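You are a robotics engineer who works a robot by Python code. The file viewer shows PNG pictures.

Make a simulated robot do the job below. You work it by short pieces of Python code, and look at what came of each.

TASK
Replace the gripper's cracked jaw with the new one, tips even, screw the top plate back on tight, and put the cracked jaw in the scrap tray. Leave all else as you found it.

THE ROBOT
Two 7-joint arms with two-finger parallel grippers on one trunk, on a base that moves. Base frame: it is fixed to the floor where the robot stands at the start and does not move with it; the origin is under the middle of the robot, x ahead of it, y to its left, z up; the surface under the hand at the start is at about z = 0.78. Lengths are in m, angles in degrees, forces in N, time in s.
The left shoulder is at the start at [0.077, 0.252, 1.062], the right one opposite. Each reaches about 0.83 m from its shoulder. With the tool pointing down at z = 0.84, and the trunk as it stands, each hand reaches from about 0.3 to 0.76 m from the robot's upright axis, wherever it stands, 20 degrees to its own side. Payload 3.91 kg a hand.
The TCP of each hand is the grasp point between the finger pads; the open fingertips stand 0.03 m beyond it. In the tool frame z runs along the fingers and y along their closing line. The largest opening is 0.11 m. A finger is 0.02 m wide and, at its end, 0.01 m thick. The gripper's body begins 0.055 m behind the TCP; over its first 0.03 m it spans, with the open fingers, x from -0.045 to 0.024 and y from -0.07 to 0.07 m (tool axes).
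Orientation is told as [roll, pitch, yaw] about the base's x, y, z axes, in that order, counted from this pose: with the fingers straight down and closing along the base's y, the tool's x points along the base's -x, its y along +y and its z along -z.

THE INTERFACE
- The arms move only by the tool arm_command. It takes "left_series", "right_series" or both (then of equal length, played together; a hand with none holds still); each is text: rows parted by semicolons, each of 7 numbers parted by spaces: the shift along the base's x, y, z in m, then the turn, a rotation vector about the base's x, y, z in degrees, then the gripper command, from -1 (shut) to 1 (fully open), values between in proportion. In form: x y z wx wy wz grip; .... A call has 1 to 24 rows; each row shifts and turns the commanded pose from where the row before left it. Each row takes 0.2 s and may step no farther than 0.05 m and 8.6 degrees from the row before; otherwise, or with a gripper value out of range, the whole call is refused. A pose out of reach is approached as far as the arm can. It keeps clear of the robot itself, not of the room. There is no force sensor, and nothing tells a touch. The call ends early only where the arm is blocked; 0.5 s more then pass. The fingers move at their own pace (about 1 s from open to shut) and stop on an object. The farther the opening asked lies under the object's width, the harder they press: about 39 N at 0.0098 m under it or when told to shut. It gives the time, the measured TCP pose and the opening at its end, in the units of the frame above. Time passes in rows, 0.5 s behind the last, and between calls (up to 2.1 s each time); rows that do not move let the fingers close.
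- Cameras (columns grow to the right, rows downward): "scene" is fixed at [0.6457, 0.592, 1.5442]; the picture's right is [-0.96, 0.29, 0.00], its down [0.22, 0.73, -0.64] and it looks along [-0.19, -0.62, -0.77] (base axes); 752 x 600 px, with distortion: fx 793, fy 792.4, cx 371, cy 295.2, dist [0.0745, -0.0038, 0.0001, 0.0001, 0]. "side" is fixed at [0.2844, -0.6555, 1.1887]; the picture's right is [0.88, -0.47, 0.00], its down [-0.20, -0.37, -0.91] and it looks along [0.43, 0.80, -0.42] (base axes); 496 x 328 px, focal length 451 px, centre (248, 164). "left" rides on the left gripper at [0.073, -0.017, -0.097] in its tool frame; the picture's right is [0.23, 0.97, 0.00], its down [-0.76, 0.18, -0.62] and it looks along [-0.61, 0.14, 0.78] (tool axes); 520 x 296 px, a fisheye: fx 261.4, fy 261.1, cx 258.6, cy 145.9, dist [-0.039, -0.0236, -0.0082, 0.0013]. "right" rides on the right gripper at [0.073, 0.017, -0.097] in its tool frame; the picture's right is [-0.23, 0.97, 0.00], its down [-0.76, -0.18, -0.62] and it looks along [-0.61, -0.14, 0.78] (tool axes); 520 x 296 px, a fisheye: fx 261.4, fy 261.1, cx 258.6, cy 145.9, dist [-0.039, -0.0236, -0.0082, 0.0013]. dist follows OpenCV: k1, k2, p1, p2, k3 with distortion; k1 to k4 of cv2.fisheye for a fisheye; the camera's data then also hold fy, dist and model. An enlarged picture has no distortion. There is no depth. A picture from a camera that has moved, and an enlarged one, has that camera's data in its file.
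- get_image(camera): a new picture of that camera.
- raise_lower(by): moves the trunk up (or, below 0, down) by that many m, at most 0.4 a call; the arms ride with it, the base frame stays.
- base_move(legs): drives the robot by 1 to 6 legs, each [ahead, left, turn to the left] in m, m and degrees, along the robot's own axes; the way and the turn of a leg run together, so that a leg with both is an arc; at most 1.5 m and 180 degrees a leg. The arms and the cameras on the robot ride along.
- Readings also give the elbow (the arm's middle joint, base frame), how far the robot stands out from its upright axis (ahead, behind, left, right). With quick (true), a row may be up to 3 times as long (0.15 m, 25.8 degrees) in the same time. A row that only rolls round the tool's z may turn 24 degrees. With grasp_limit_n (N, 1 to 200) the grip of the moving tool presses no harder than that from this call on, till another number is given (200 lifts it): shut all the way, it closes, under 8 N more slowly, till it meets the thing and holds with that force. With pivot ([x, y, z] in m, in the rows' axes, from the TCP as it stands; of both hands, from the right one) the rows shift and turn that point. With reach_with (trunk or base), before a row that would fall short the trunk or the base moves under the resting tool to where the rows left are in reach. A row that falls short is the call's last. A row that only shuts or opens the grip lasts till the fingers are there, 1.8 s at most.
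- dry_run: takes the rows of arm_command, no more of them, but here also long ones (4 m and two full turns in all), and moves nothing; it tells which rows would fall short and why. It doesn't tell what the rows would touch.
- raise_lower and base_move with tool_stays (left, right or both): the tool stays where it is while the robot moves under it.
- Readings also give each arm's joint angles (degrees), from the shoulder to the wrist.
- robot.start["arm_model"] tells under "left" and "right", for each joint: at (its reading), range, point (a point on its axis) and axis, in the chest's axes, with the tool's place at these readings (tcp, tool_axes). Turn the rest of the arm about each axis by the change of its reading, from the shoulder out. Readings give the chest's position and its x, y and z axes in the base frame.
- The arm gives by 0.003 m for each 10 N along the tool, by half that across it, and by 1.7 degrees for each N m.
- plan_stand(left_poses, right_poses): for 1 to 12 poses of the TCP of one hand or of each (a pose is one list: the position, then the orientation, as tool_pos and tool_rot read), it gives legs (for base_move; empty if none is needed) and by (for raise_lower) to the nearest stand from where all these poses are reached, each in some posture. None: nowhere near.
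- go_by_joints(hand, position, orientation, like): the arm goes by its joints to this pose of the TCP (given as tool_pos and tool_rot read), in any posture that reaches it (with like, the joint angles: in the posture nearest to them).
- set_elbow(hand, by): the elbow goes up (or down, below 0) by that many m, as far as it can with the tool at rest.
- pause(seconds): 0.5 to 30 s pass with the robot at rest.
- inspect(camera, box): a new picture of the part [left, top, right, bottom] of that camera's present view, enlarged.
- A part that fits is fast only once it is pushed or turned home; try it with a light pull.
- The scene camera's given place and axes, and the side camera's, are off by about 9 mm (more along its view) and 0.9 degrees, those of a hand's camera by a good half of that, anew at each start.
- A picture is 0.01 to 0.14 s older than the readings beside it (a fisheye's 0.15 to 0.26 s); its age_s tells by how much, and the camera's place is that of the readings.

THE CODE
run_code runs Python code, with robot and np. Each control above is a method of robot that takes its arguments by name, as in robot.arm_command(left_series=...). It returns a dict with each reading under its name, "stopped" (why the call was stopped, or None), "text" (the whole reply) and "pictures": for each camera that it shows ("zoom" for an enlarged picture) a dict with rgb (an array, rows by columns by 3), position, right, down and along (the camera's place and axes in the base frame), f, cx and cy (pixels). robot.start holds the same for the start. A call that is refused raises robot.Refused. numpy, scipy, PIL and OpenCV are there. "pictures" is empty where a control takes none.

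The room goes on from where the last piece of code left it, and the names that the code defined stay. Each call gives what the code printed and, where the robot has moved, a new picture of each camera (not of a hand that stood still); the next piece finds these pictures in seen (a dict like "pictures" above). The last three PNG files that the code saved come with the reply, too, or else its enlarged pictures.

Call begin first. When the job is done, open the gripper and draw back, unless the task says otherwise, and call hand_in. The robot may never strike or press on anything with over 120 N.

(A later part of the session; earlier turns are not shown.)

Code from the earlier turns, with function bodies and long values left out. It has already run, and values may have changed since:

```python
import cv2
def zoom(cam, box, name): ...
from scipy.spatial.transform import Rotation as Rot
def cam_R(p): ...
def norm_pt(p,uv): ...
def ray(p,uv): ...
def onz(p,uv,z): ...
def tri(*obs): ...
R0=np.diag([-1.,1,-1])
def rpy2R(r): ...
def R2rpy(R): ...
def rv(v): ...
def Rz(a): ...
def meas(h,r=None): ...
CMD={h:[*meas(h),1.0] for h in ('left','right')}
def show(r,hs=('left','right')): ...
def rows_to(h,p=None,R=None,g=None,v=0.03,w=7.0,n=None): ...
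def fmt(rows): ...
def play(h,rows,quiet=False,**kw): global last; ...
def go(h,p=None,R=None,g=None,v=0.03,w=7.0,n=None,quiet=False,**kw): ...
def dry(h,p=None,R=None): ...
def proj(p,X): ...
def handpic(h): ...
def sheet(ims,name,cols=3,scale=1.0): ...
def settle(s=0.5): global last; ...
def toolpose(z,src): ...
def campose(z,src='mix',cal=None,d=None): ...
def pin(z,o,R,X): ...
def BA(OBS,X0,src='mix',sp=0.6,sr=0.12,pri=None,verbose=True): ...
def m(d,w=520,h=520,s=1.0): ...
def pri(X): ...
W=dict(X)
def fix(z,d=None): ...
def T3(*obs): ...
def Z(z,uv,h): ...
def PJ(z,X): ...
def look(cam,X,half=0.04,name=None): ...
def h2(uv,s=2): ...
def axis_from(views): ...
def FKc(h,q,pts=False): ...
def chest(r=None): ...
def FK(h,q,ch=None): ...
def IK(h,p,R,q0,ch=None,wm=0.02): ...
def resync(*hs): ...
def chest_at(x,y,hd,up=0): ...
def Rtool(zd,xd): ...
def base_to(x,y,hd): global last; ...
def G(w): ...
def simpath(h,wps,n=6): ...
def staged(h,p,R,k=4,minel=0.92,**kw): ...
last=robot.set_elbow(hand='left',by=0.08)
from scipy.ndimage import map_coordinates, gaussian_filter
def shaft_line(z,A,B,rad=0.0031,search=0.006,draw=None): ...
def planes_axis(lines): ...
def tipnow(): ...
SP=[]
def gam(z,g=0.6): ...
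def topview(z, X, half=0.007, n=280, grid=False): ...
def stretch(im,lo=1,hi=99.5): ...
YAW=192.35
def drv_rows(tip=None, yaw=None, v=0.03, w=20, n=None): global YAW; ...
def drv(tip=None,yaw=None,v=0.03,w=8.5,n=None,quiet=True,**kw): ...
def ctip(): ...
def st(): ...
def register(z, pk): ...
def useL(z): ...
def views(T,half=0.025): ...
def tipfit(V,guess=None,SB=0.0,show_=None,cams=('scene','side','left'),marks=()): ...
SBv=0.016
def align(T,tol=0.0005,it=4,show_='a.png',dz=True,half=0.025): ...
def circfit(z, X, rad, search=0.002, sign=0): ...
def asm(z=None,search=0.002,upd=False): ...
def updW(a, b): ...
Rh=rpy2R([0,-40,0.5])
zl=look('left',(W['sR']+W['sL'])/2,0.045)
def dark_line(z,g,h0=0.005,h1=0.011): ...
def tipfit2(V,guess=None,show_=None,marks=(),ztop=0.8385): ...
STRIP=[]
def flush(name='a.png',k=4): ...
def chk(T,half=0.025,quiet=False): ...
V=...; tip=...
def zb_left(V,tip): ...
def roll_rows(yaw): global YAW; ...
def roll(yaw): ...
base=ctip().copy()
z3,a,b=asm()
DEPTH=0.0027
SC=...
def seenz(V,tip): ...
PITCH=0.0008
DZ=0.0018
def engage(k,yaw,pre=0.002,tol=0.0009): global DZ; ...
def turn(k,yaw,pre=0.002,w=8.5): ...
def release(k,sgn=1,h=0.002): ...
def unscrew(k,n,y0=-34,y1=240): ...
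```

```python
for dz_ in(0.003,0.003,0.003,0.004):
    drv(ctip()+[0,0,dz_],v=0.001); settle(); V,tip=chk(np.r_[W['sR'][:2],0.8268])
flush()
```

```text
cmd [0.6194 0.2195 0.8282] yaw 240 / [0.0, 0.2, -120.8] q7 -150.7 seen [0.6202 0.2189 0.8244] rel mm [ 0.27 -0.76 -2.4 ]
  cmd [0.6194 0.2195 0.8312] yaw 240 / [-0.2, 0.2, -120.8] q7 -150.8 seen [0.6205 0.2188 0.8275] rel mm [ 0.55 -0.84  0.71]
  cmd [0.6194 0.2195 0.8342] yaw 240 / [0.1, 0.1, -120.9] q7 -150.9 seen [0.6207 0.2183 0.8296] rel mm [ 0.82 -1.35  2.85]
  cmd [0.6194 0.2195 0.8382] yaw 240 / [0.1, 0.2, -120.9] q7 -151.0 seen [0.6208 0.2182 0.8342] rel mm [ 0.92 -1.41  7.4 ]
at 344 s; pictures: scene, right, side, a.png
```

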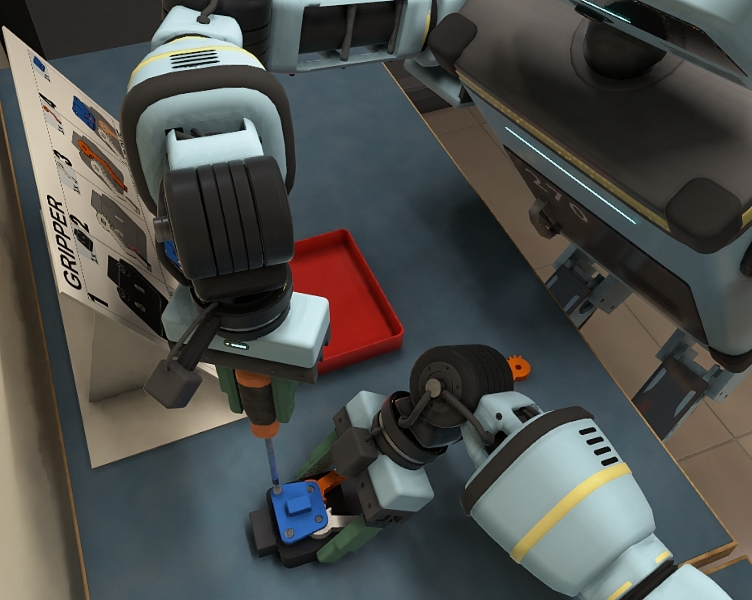

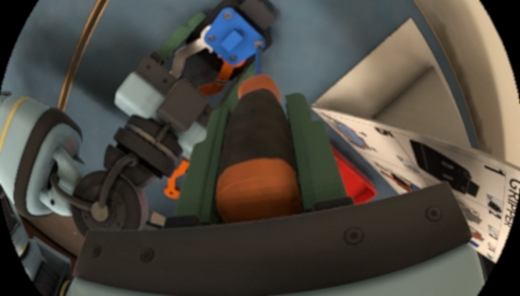

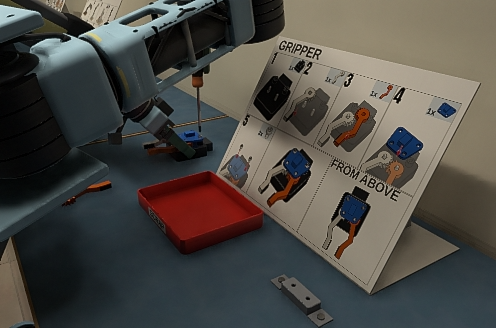

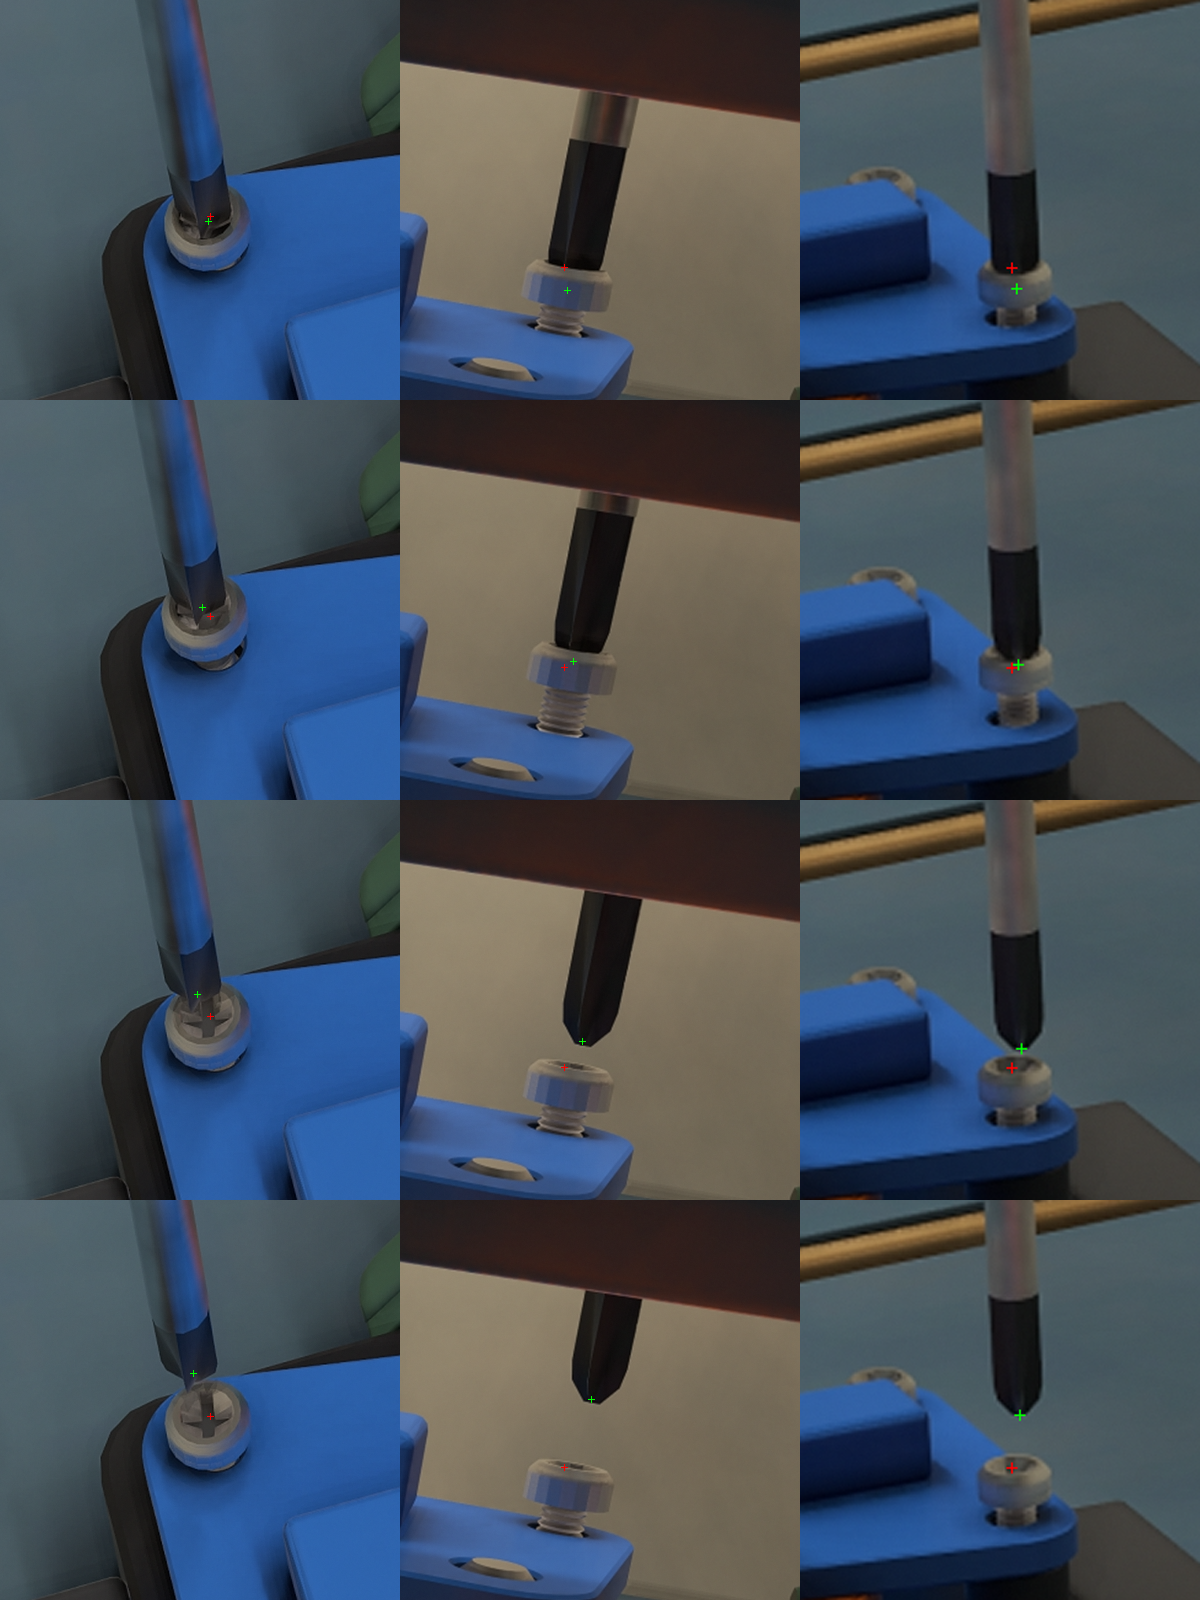

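```python
CMD['right'][0]=CMD['right'][0]+[0,0,-0.004]; DZ=0.0; CMD['right'][1]=Rz(-0.8)@CMD['right'][1]; YAW-=0.8
drv(ctip()+[0,0,0.015],v=0.008); roll(100); drv([0.6195,0.242,0.85]); roll(-10); drv(np.r_[W['sL'][:2],0.845]); settle(); st()
zr=look('right',tipnow(),0.02); a=SP[0]['r']
print([ (k,zr[k],a[k]) for k in('f','cx','cy')])
Hm=np.array([[zr['f']/a['f'],0,zr['cx']-a['cx']*zr['f']/a['f']],[0,zr['f']/a['f'],zr['cy']-a['cy']*zr['f']/a['f']]])
aw=cv2.warpAffine(a['rgb'],Hm,(520,520)); sheet([aw,zr['rgb'],(aw//2+zr['rgb']//2)],'b.png')
z3,a_,b_=asm(); print(updW(a_,b_))
```

```text
cmd tip [0.6189 0.2637 0.845 ] yaw -10 | meas tip [0.6186 0.2607 0.8437] [-0.1, 0.1, -9.8] q [149.3, -5.7, -108.4, 59.7, 123.5, -87.0, 88.4] 0.0289
[('f', 1939.9, 1939.9), ('cx', 260.9, 248.2), ('cy', 1057.9, 1057.9)]
  pins moved mm [0.44 0.61] [0.78 0.66] yaw 0.7 d 32.1 23 17
2.606956311117991
at 351 s; pictures: scene, right, side, b.png
```

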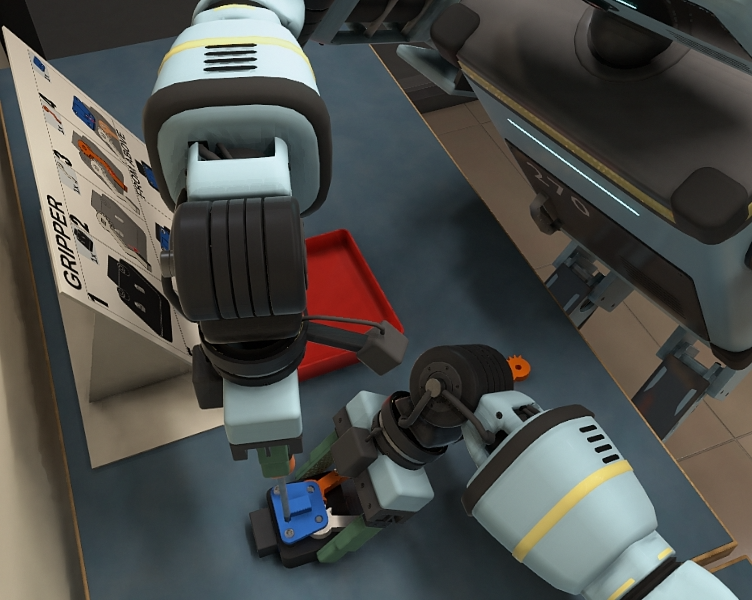

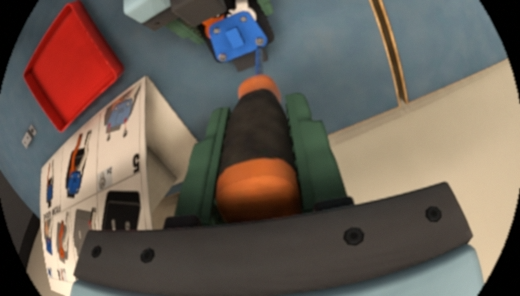

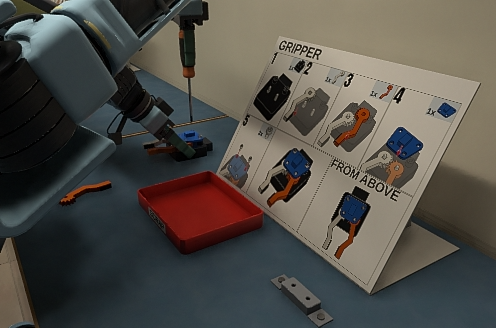

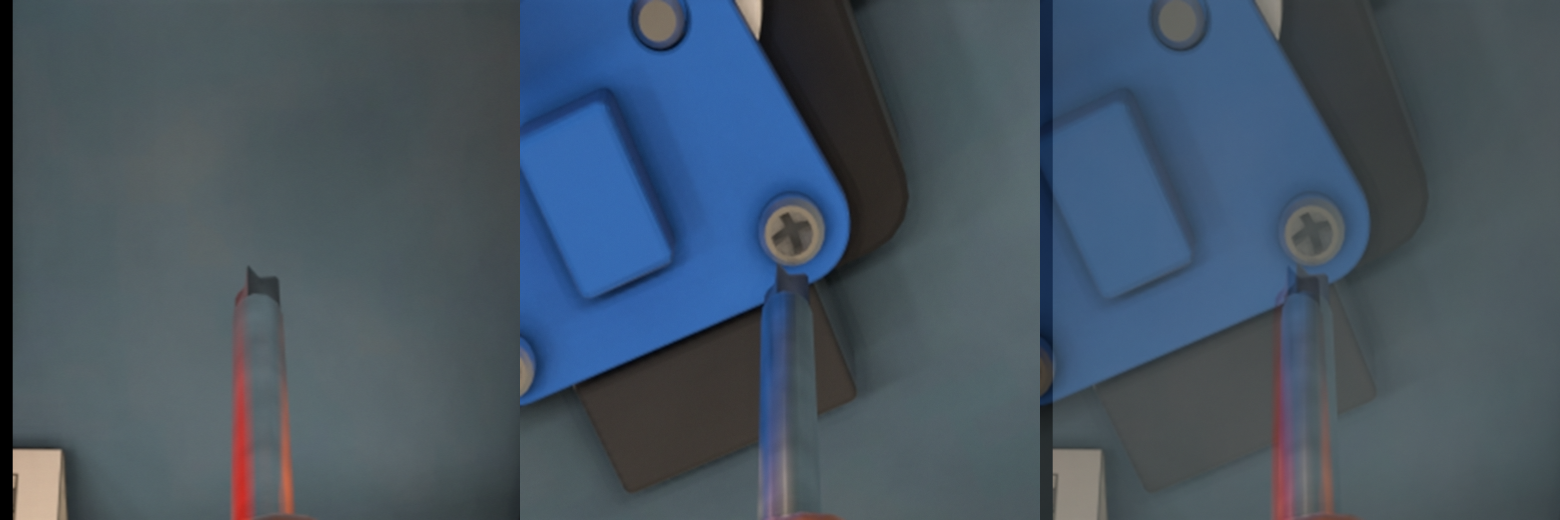

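```python
TIPT=np.array([0.0012,-0.0005,0.1628])
CMD['right'][0]=CMD['right'][0]+[0,-0.002,-0.0005]
ZL0=zl; LPK=dict(pO=(185,185),pW=(389,223),sR=(150,229),sL=(381,267))
LREG=register(ZL0,LPK)
SC['sL']=dict(seat=W['sL'][2]-DEPTH,off=np.array([0.,0.]),turn=0.)
z=engage('sL',-10.3); print(); flush(k=1)
```

```text
reg [0.3019 0.1521] [ 2.1  2.2 -0.6  1.1 -0.1 -2.9 -1.8 -1. ]
  engage sL tries 1 err [-0.1 -0.4] dz -0.5 seat vs expected mm 0.12 |
at 355 s; pictures: scene, right, side, a.png
```

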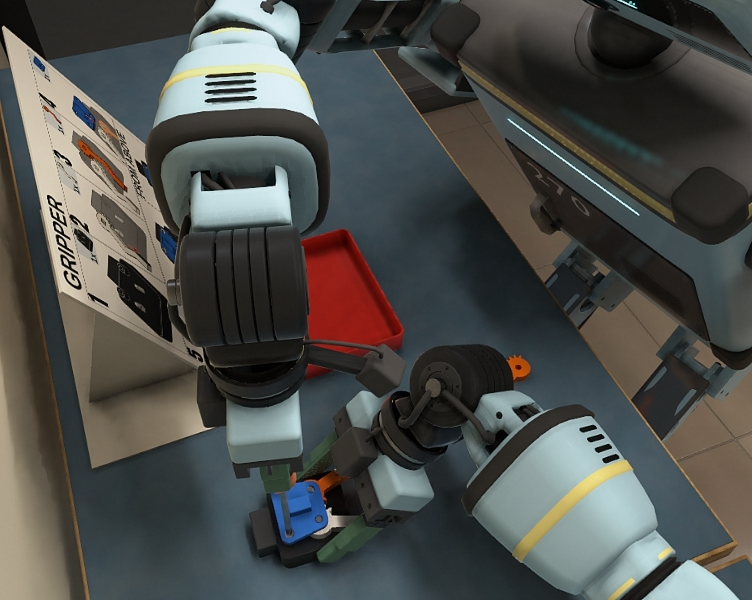

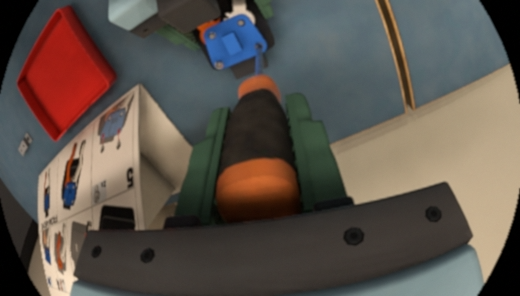

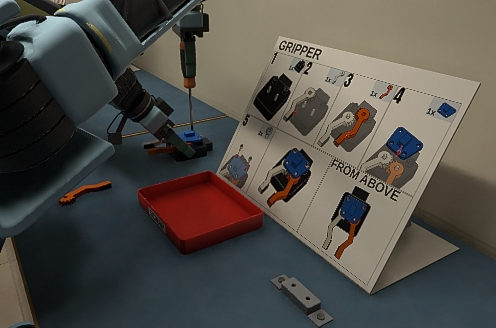

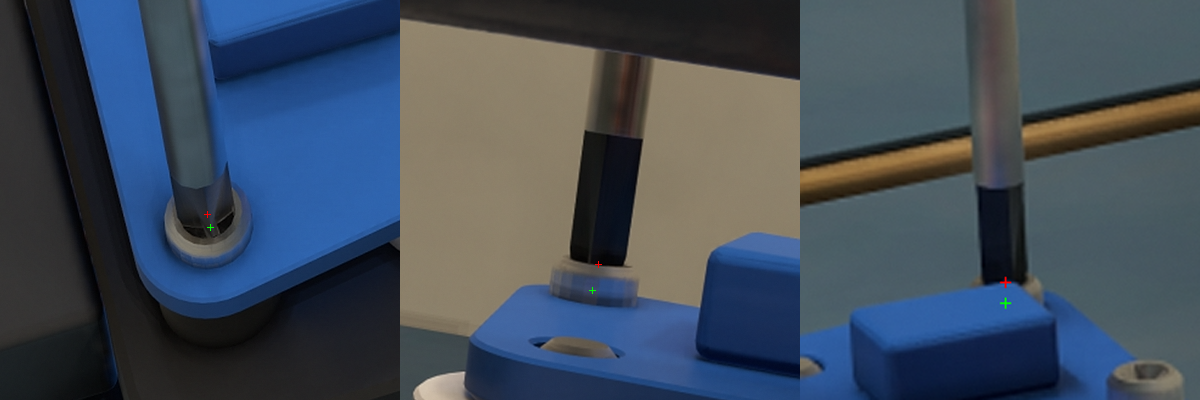

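```python
SC['sL']['seat']=z; SEAT0={'sL':z}; print(z)
turn('sL',20,pre=0.003,w=3); SC['sL']['turn']+=4
r=turn('sL',240)
assert r>0.0003
release('sL')
unscrew('sL',2); flush(k=2)
```

```text
0.8210634629735486
turned 26 rise 0.04 height 0.16 xy [-0.2  0.1] rot [0.0, 0.2, 19.6] q7 60.3
turned 246 rise 0.41 height 0.57 xy [0.2 0.3] rot [0.0, 0.0, -120.0] q7 -155.4
     lifted 4.9 pix [14. 12. 12.] 
  engage sL tries 1 err [-0.  -0.1] dz -0.9 seat vs expected mm -0.02 | turned 516 rise 0.62 height 1.19 xy [0.1 0.2] rot [0.1, 0.1, -119.7] q7 -155.1
     lifted 4.4 pix [11. 10. 12.] 
  engage sL tries 0 err [ 0.4 -0.5] dz -1.3 seat vs expected mm 0.01 | turned 786 rise 0.61 height 1.8 xy [0.  0.2] rot [0.1, 0.0, -120.1] q7 -154.9
     lifted 3.9 pix [15. 13. 13.]
at 402 s; pictures: scene, right, side, a.png
```

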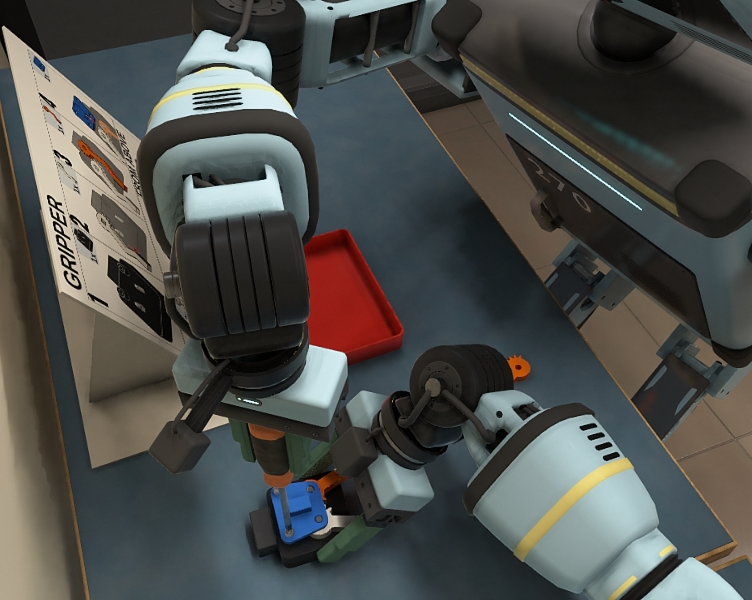

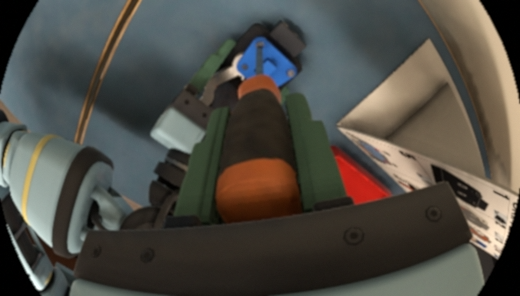

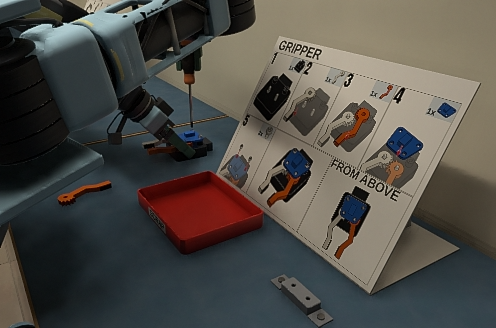

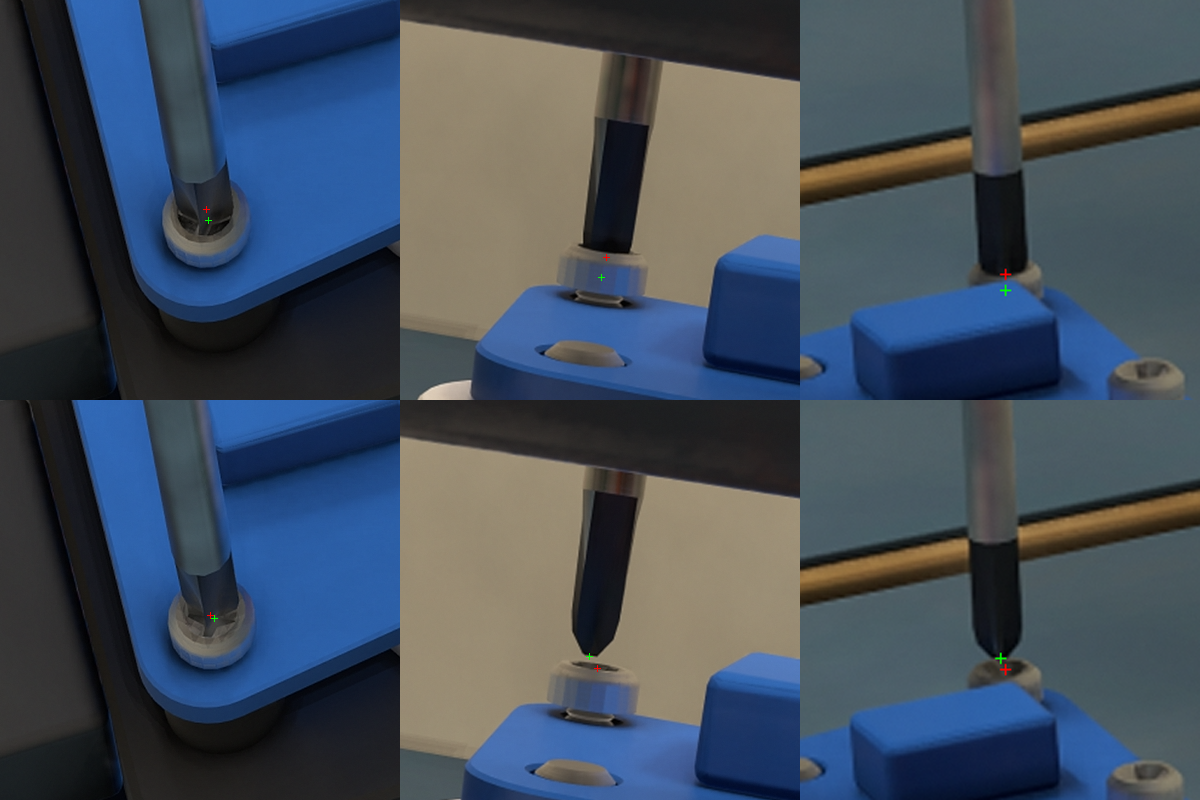

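```python
unscrew('sL',3); flush(k=3)
```

```text
engage sL tries 1 err [ 0.  -0.6] dz 0.0 seat vs expected mm 0.03 | turned 1056 rise 0.61 height 2.41 xy [0.2 0.3] rot [-0.4, 0.3, -120.5] q7 -154.3
     lifted 3.0 pix [11. 13. 11.] 
  engage sL tries 1 err [-0.6 -0.3] dz 0.9 seat vs expected mm -0.02 | turned 1326 rise 0.55 height 2.96 xy [0.2 0.3] rot [0.1, 0.3, -120.5] q7 -154.2
     lifted 3.2 pix [13. 16. 16.] 
  engage sL tries 0 err [0.7 0.2] dz 2.1 seat vs expected mm 0.07 | turned 1596 rise 0.3 height 3.26 xy [0.2 0.6] rot [0.1, 0.2, -120.6] q7 -154.2
rise is off
at 451 s; pictures: scene, right, side, a.png
```

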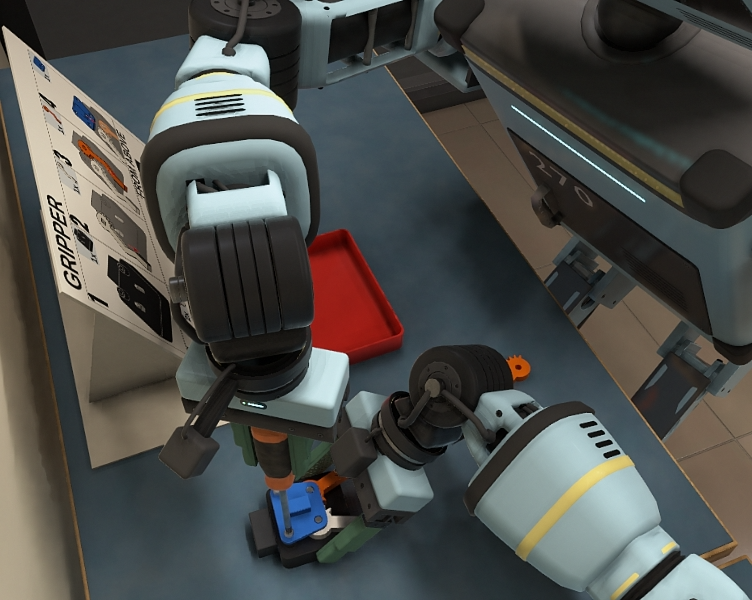

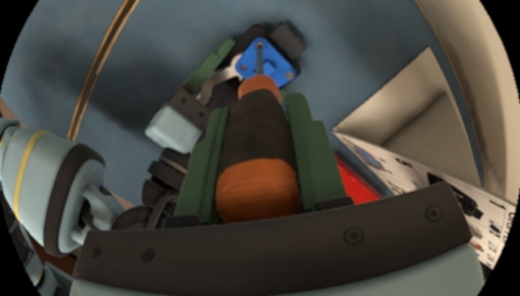

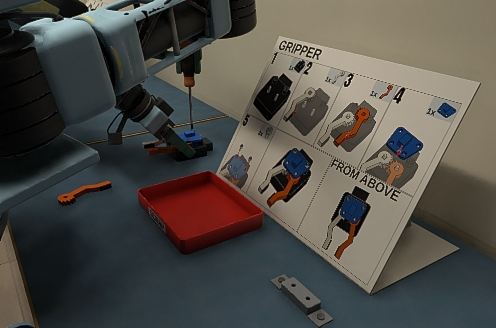

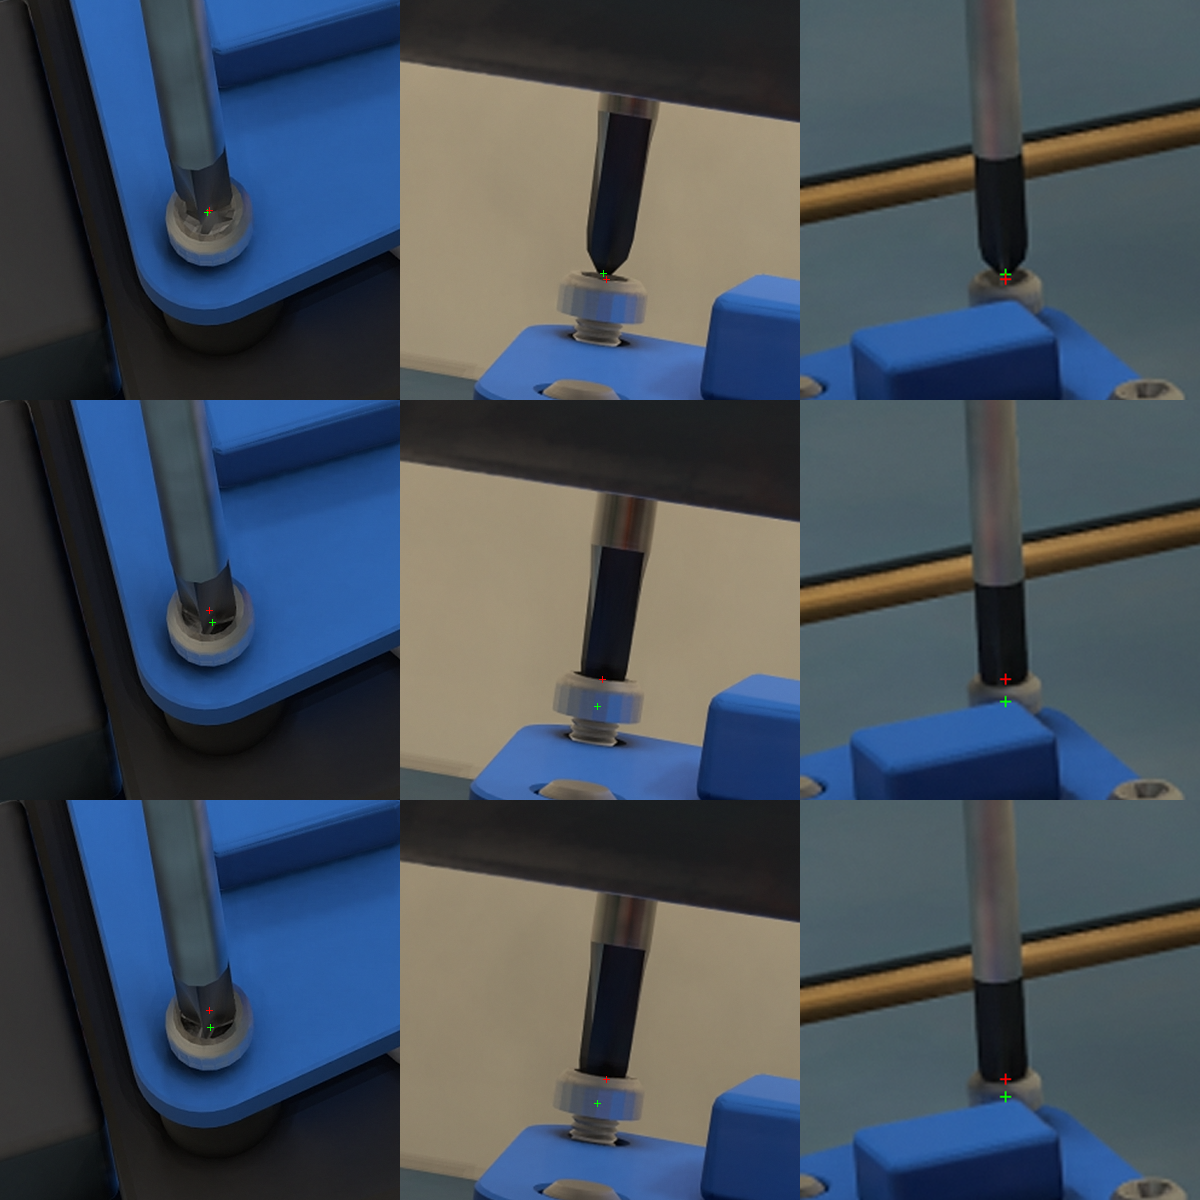

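```python
T=np.r_[W['sL'][:2],0.8268]
drv(ctip()+[0,0,0.003],v=0.001); settle(); V,tip=chk(T)
drv(ctip()+[0.001,0.0,0.002],v=0.001); settle(); V,tip=chk(T)
drv(ctip()+[0.001,0.0,0.002],v=0.001); settle(); V,tip=chk(T)
drv(ctip()+[0.0005,0,0.002],v=0.001); settle(); V,tip=chk(T)
flush()
```

```text
cmd [0.6188 0.2612 0.8267] yaw 240 / [-0.1, 0.1, -120.8] q7 -154.0 seen [0.6198 0.2647 0.8243] rel mm [ 0.26  0.77 -2.55]
  cmd [0.6198 0.2612 0.8287] yaw 240 / [-0.1, 0.2, -120.9] q7 -154.2 seen [0.6208 0.2643 0.8277] rel mm [1.2  0.38 0.86]
  cmd [0.6208 0.2612 0.8307] yaw 240 / [-0.1, 0.2, -120.9] q7 -154.6 seen [0.622  0.265  0.8291] rel mm [2.43 1.09 2.26]
  cmd [0.6213 0.2612 0.8327] yaw 240 / [-0.1, 0.2, -120.9] q7 -154.7 seen [0.6227 0.2648 0.8311] rel mm [3.1  0.81 4.26]
at 456 s; pictures: scene, right, side, a.png
```

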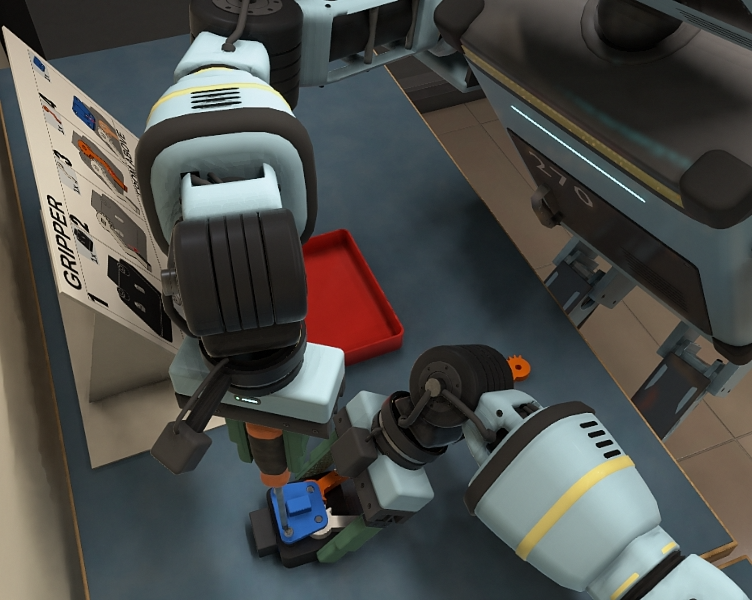

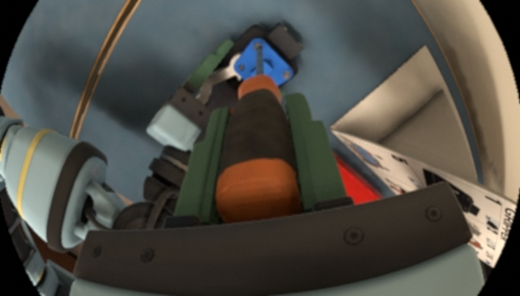

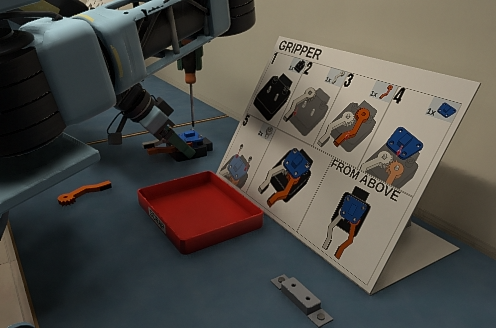

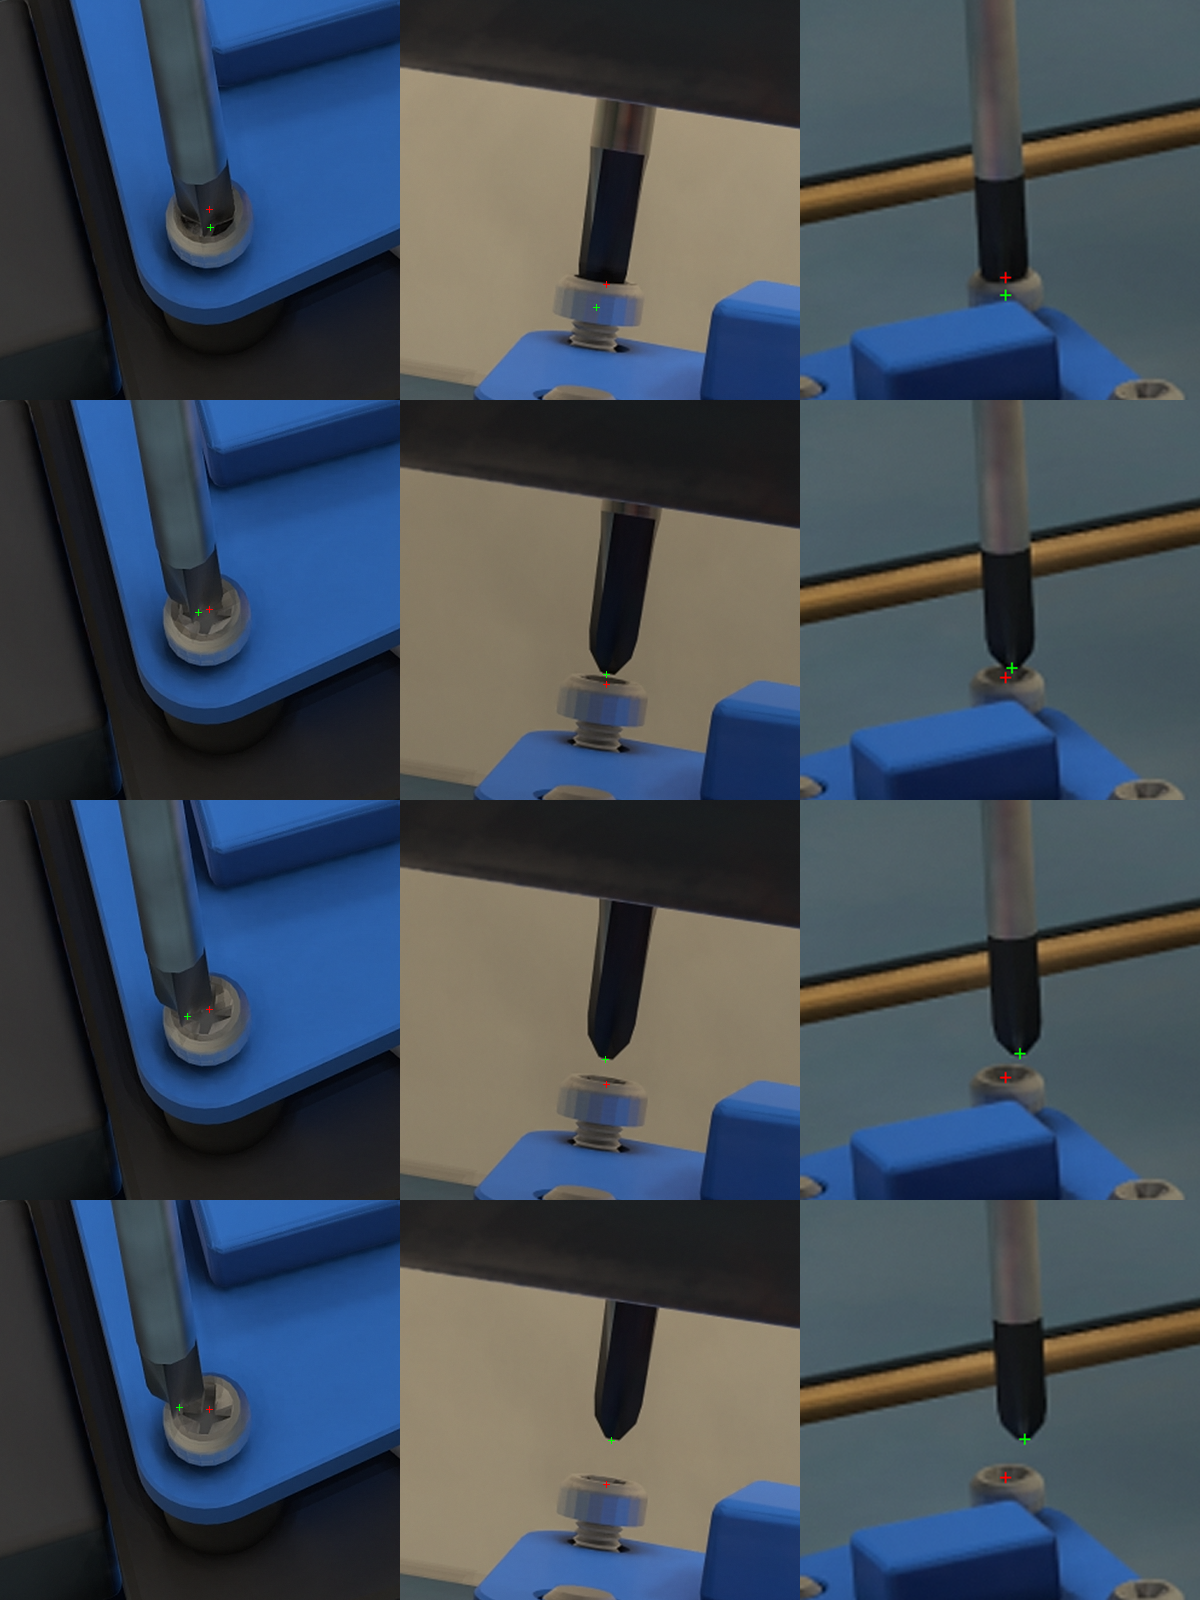

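```python
drv(ctip()+[0,0,0.02],v=0.006); drv([0.60,0.2,0.90],v=0.02); roll(40); settle()
resync('right'); YAW=float(last['right_tool_rot'][2]); CMD['right'][1]=Rz(YAW)@R0
print(IK('right',[0.60,-0.10,1.15],[0,0,40],last['right_joint angles']))
staged('right',[0.60,-0.10,1.14],Rz(YAW)@R0,3)
go('left',g=G(0.10)); settle()
go('left',CMD['left'][0]-Rh[:,2]*0.08,v=0.012); settle(); show(last,('left',))
z3,a_,b_=asm(); print(updW(a_,b_))
zz=look('scene',[0.57,0.24,0.81],0.07); z2=look('side',[0.60,0.24,0.815],0.035); sheet([z3,z2],'a.png')
```

```text
(array([ 157.,   53.,  -84.,  105.,  121., -115.,   39.]), 0.0, array([ 0.5248, -0.3625,  1.1961]))
   [155.9, 23.6, -96.7, 92.4, 120.8, -96.0, 47.7] [0.556, -0.2007, 1.2306]
   [160.1, 39.1, -95.2, 101.8, 122.5, -102.2, 44.0] [0.5422, -0.2908, 1.2257]
   [162.2, 53.4, -91.2, 105.8, 122.5, -112.1, 37.8] [0.5152, -0.3663, 1.2003]
  right [0.6007, -0.1015, 1.1394] [-0.3, 0.2, 39.4] open 0.0289 q [162.2, 53.3, -91.2, 105.9, 122.6, -112.1, 37.9] cmd [ 0.6  -0.1   1.14] [ 0.   0.  39.4]
  left [0.5721, 0.2398, 0.8143] [-0.2, -39.9, 0.6] open 0.1002 q [100.3, 31.9, -85.2, 123.6, 32.3, -81.9, 73.4] cmd [0.5725 0.2414 0.8145] [  0.  -40.    0.5]
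  left [0.5203, 0.2403, 0.8776] [-0.2, -39.9, 0.6] open 0.1002 q [105.0, 34.3, -80.3, 136.6, 40.0, -92.6, 77.5] cmd [0.5211 0.241  0.8758] [  0.  -40.    0.5]
  left [0.5206, 0.2408, 0.8775] [-0.2, -39.9, 0.6] open 0.1002 q [104.9, 34.4, -80.3, 136.5, 40.1, -92.5, 77.4] cmd [0.5211 0.241  0.8758] [  0.  -40.    0.5]
  pins moved mm [ 0.16 -0.09] [ 0.05 -0.23] yaw 0.82 d 31.93 21 15
2.7313859287183857
at 469 s; pictures: scene, right, left, side, a.png
```

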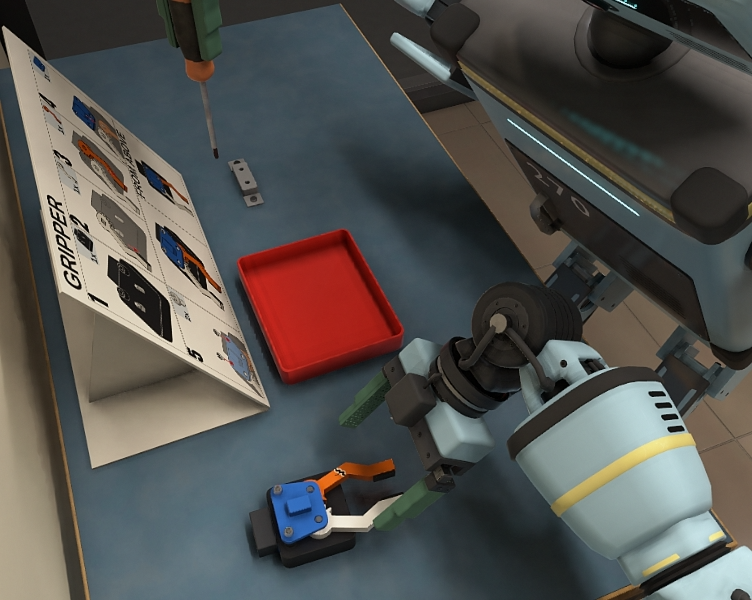

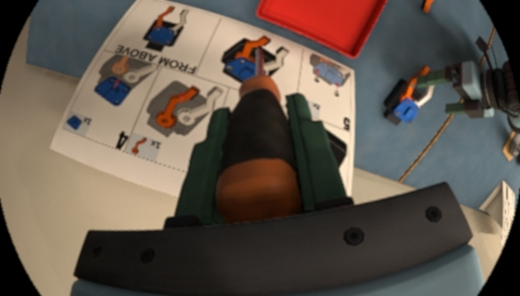

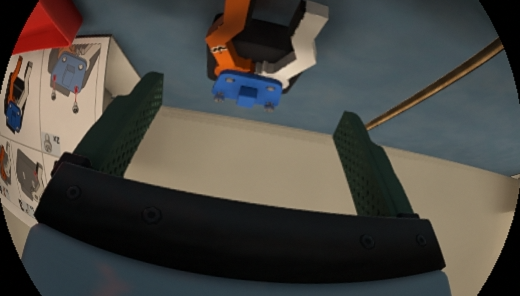

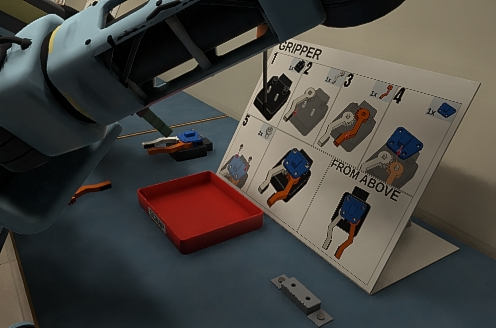

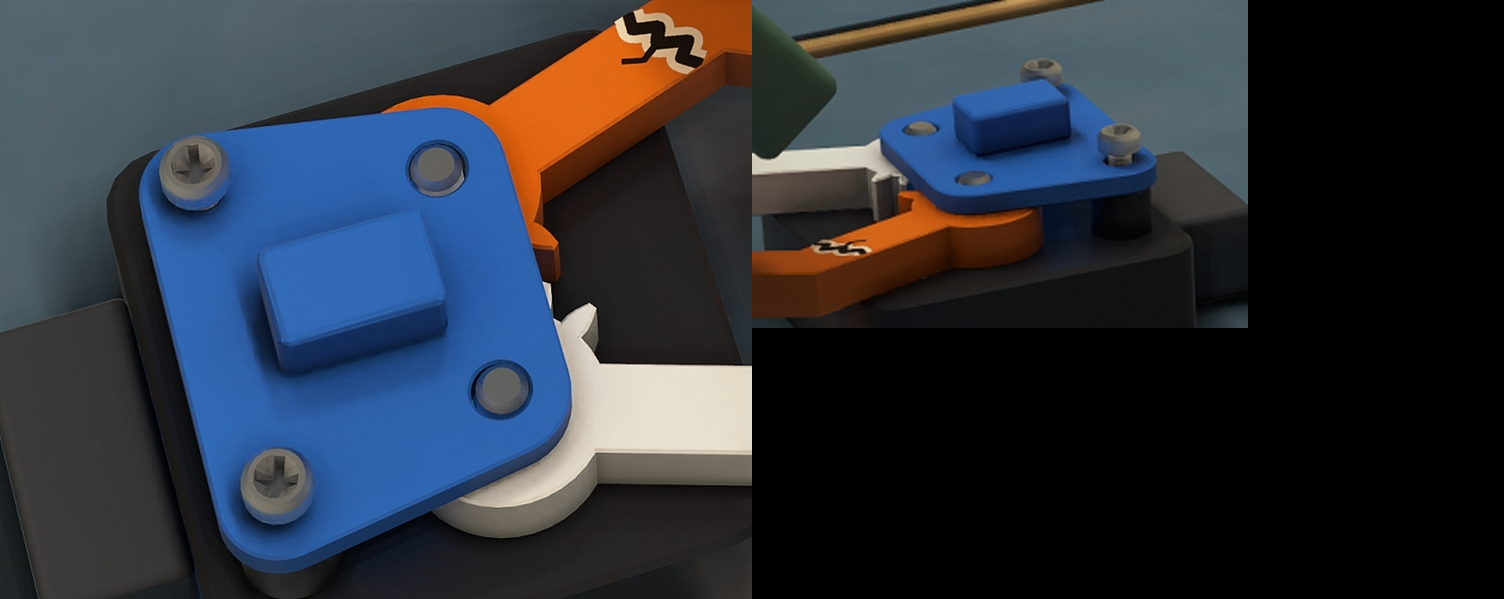

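```python
kc=[T3((z3,a),(z2,b)) for a,b in [((258,248),(317,103)),((420,209),(220,119)),((446,298),(202,97)),((283,341),(301,81))]]
for k in kc: print(k)
KN=np.mean([k[0] for k in kc],0); print(KN, KN-(W['pO']+W['pW'])/2)
AY=0.8
def lgo(p=None,R=None,**kw):
    go('left',p,R,quiet=True,**kw); settle(); 
def lpose(z=None):
    z=z or look('left',meas('left')[0]+meas('left')[1]@[0,0,0.035],0.04)
    t,Rt=toolpose(z,'mix'); return z,t,Rt
def lserv(p,R,it=2,tol=0.0007,**kw):
    # go, then take out what the readings show as the remaining error
    R=rpy2R(R) if np.ndim(R)==1 else R
    lgo(p,R,**kw)
    for i in range(it+1):
        z,t,Rt=lpose(); e=np.array(p)-t; er=Rot.from_matrix(R@Rt.T).as_rotvec(degrees=True)
        print('   left err mm',(e*1e3).round(1),'deg',er.round(2))
        if (np.linalg.norm(e)<tol and np.linalg.norm(er)<0.3) or i==it: break
        CMD['left'][0]=CMD['left'][0]-0.6*e; CMD['left'][1]=rv(-0.6*er)@CMD['left'][1]; lgo(p,R,n=1)
    return z
staged('left',[0.57,0.241,0.90],[0,0,AY],2,g=G(0.024))
PK=np.array([KN[0]-0.002,KN[1],0.8515])
z=lserv(PK+[0,0,0.015],[0,0,AY],v=0.015)
z1=look('scene',KN,0.04); z2=look('side',KN,0.035); sheet([z,z2,z1],'a.png',cols=2)
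```

```text
(array([0.615 , 0.2343, 0.829 ]), [0.0, 0.0])
(array([0.5938, 0.2351, 0.829 ]), [0.0003, 0.0003])
(array([0.5941, 0.2481, 0.8294]), [0.0002, 0.0002])
(array([0.6157, 0.2474, 0.8293]), [0.0008, 0.0008])
[0.6046 0.2412 0.8292] [0.0152 0.     0.0087]
   [109.4, 28.2, -74.0, 120.1, 65.6, -96.8, 68.0] [0.3547, 0.513, 0.9972]
   [115.9, 20.6, -76.1, 98.8, 85.4, -102.5, 59.2] [0.3862, 0.4786, 1.0286]
  left [0.5717, 0.2399, 0.9] [0.2, -0.2, 1.0] open 0.0244 q [115.9, 20.7, -76.1, 98.9, 85.2, -102.4, 59.3] cmd [0.57  0.241 0.9  ] [-0.   0.   0.8]
   left err mm [-0.2  0.4 -0.2] deg [-0.17  0.16 -0.22]
   left err mm [-0.3 -0.5 -0.5] deg [ 0.3   0.11 -0.15]
   left err mm [-0.5  1.1 -0.7] deg [ 0.31  0.14 -0.13]
at 475 s; pictures: scene, left, side, a.png
```

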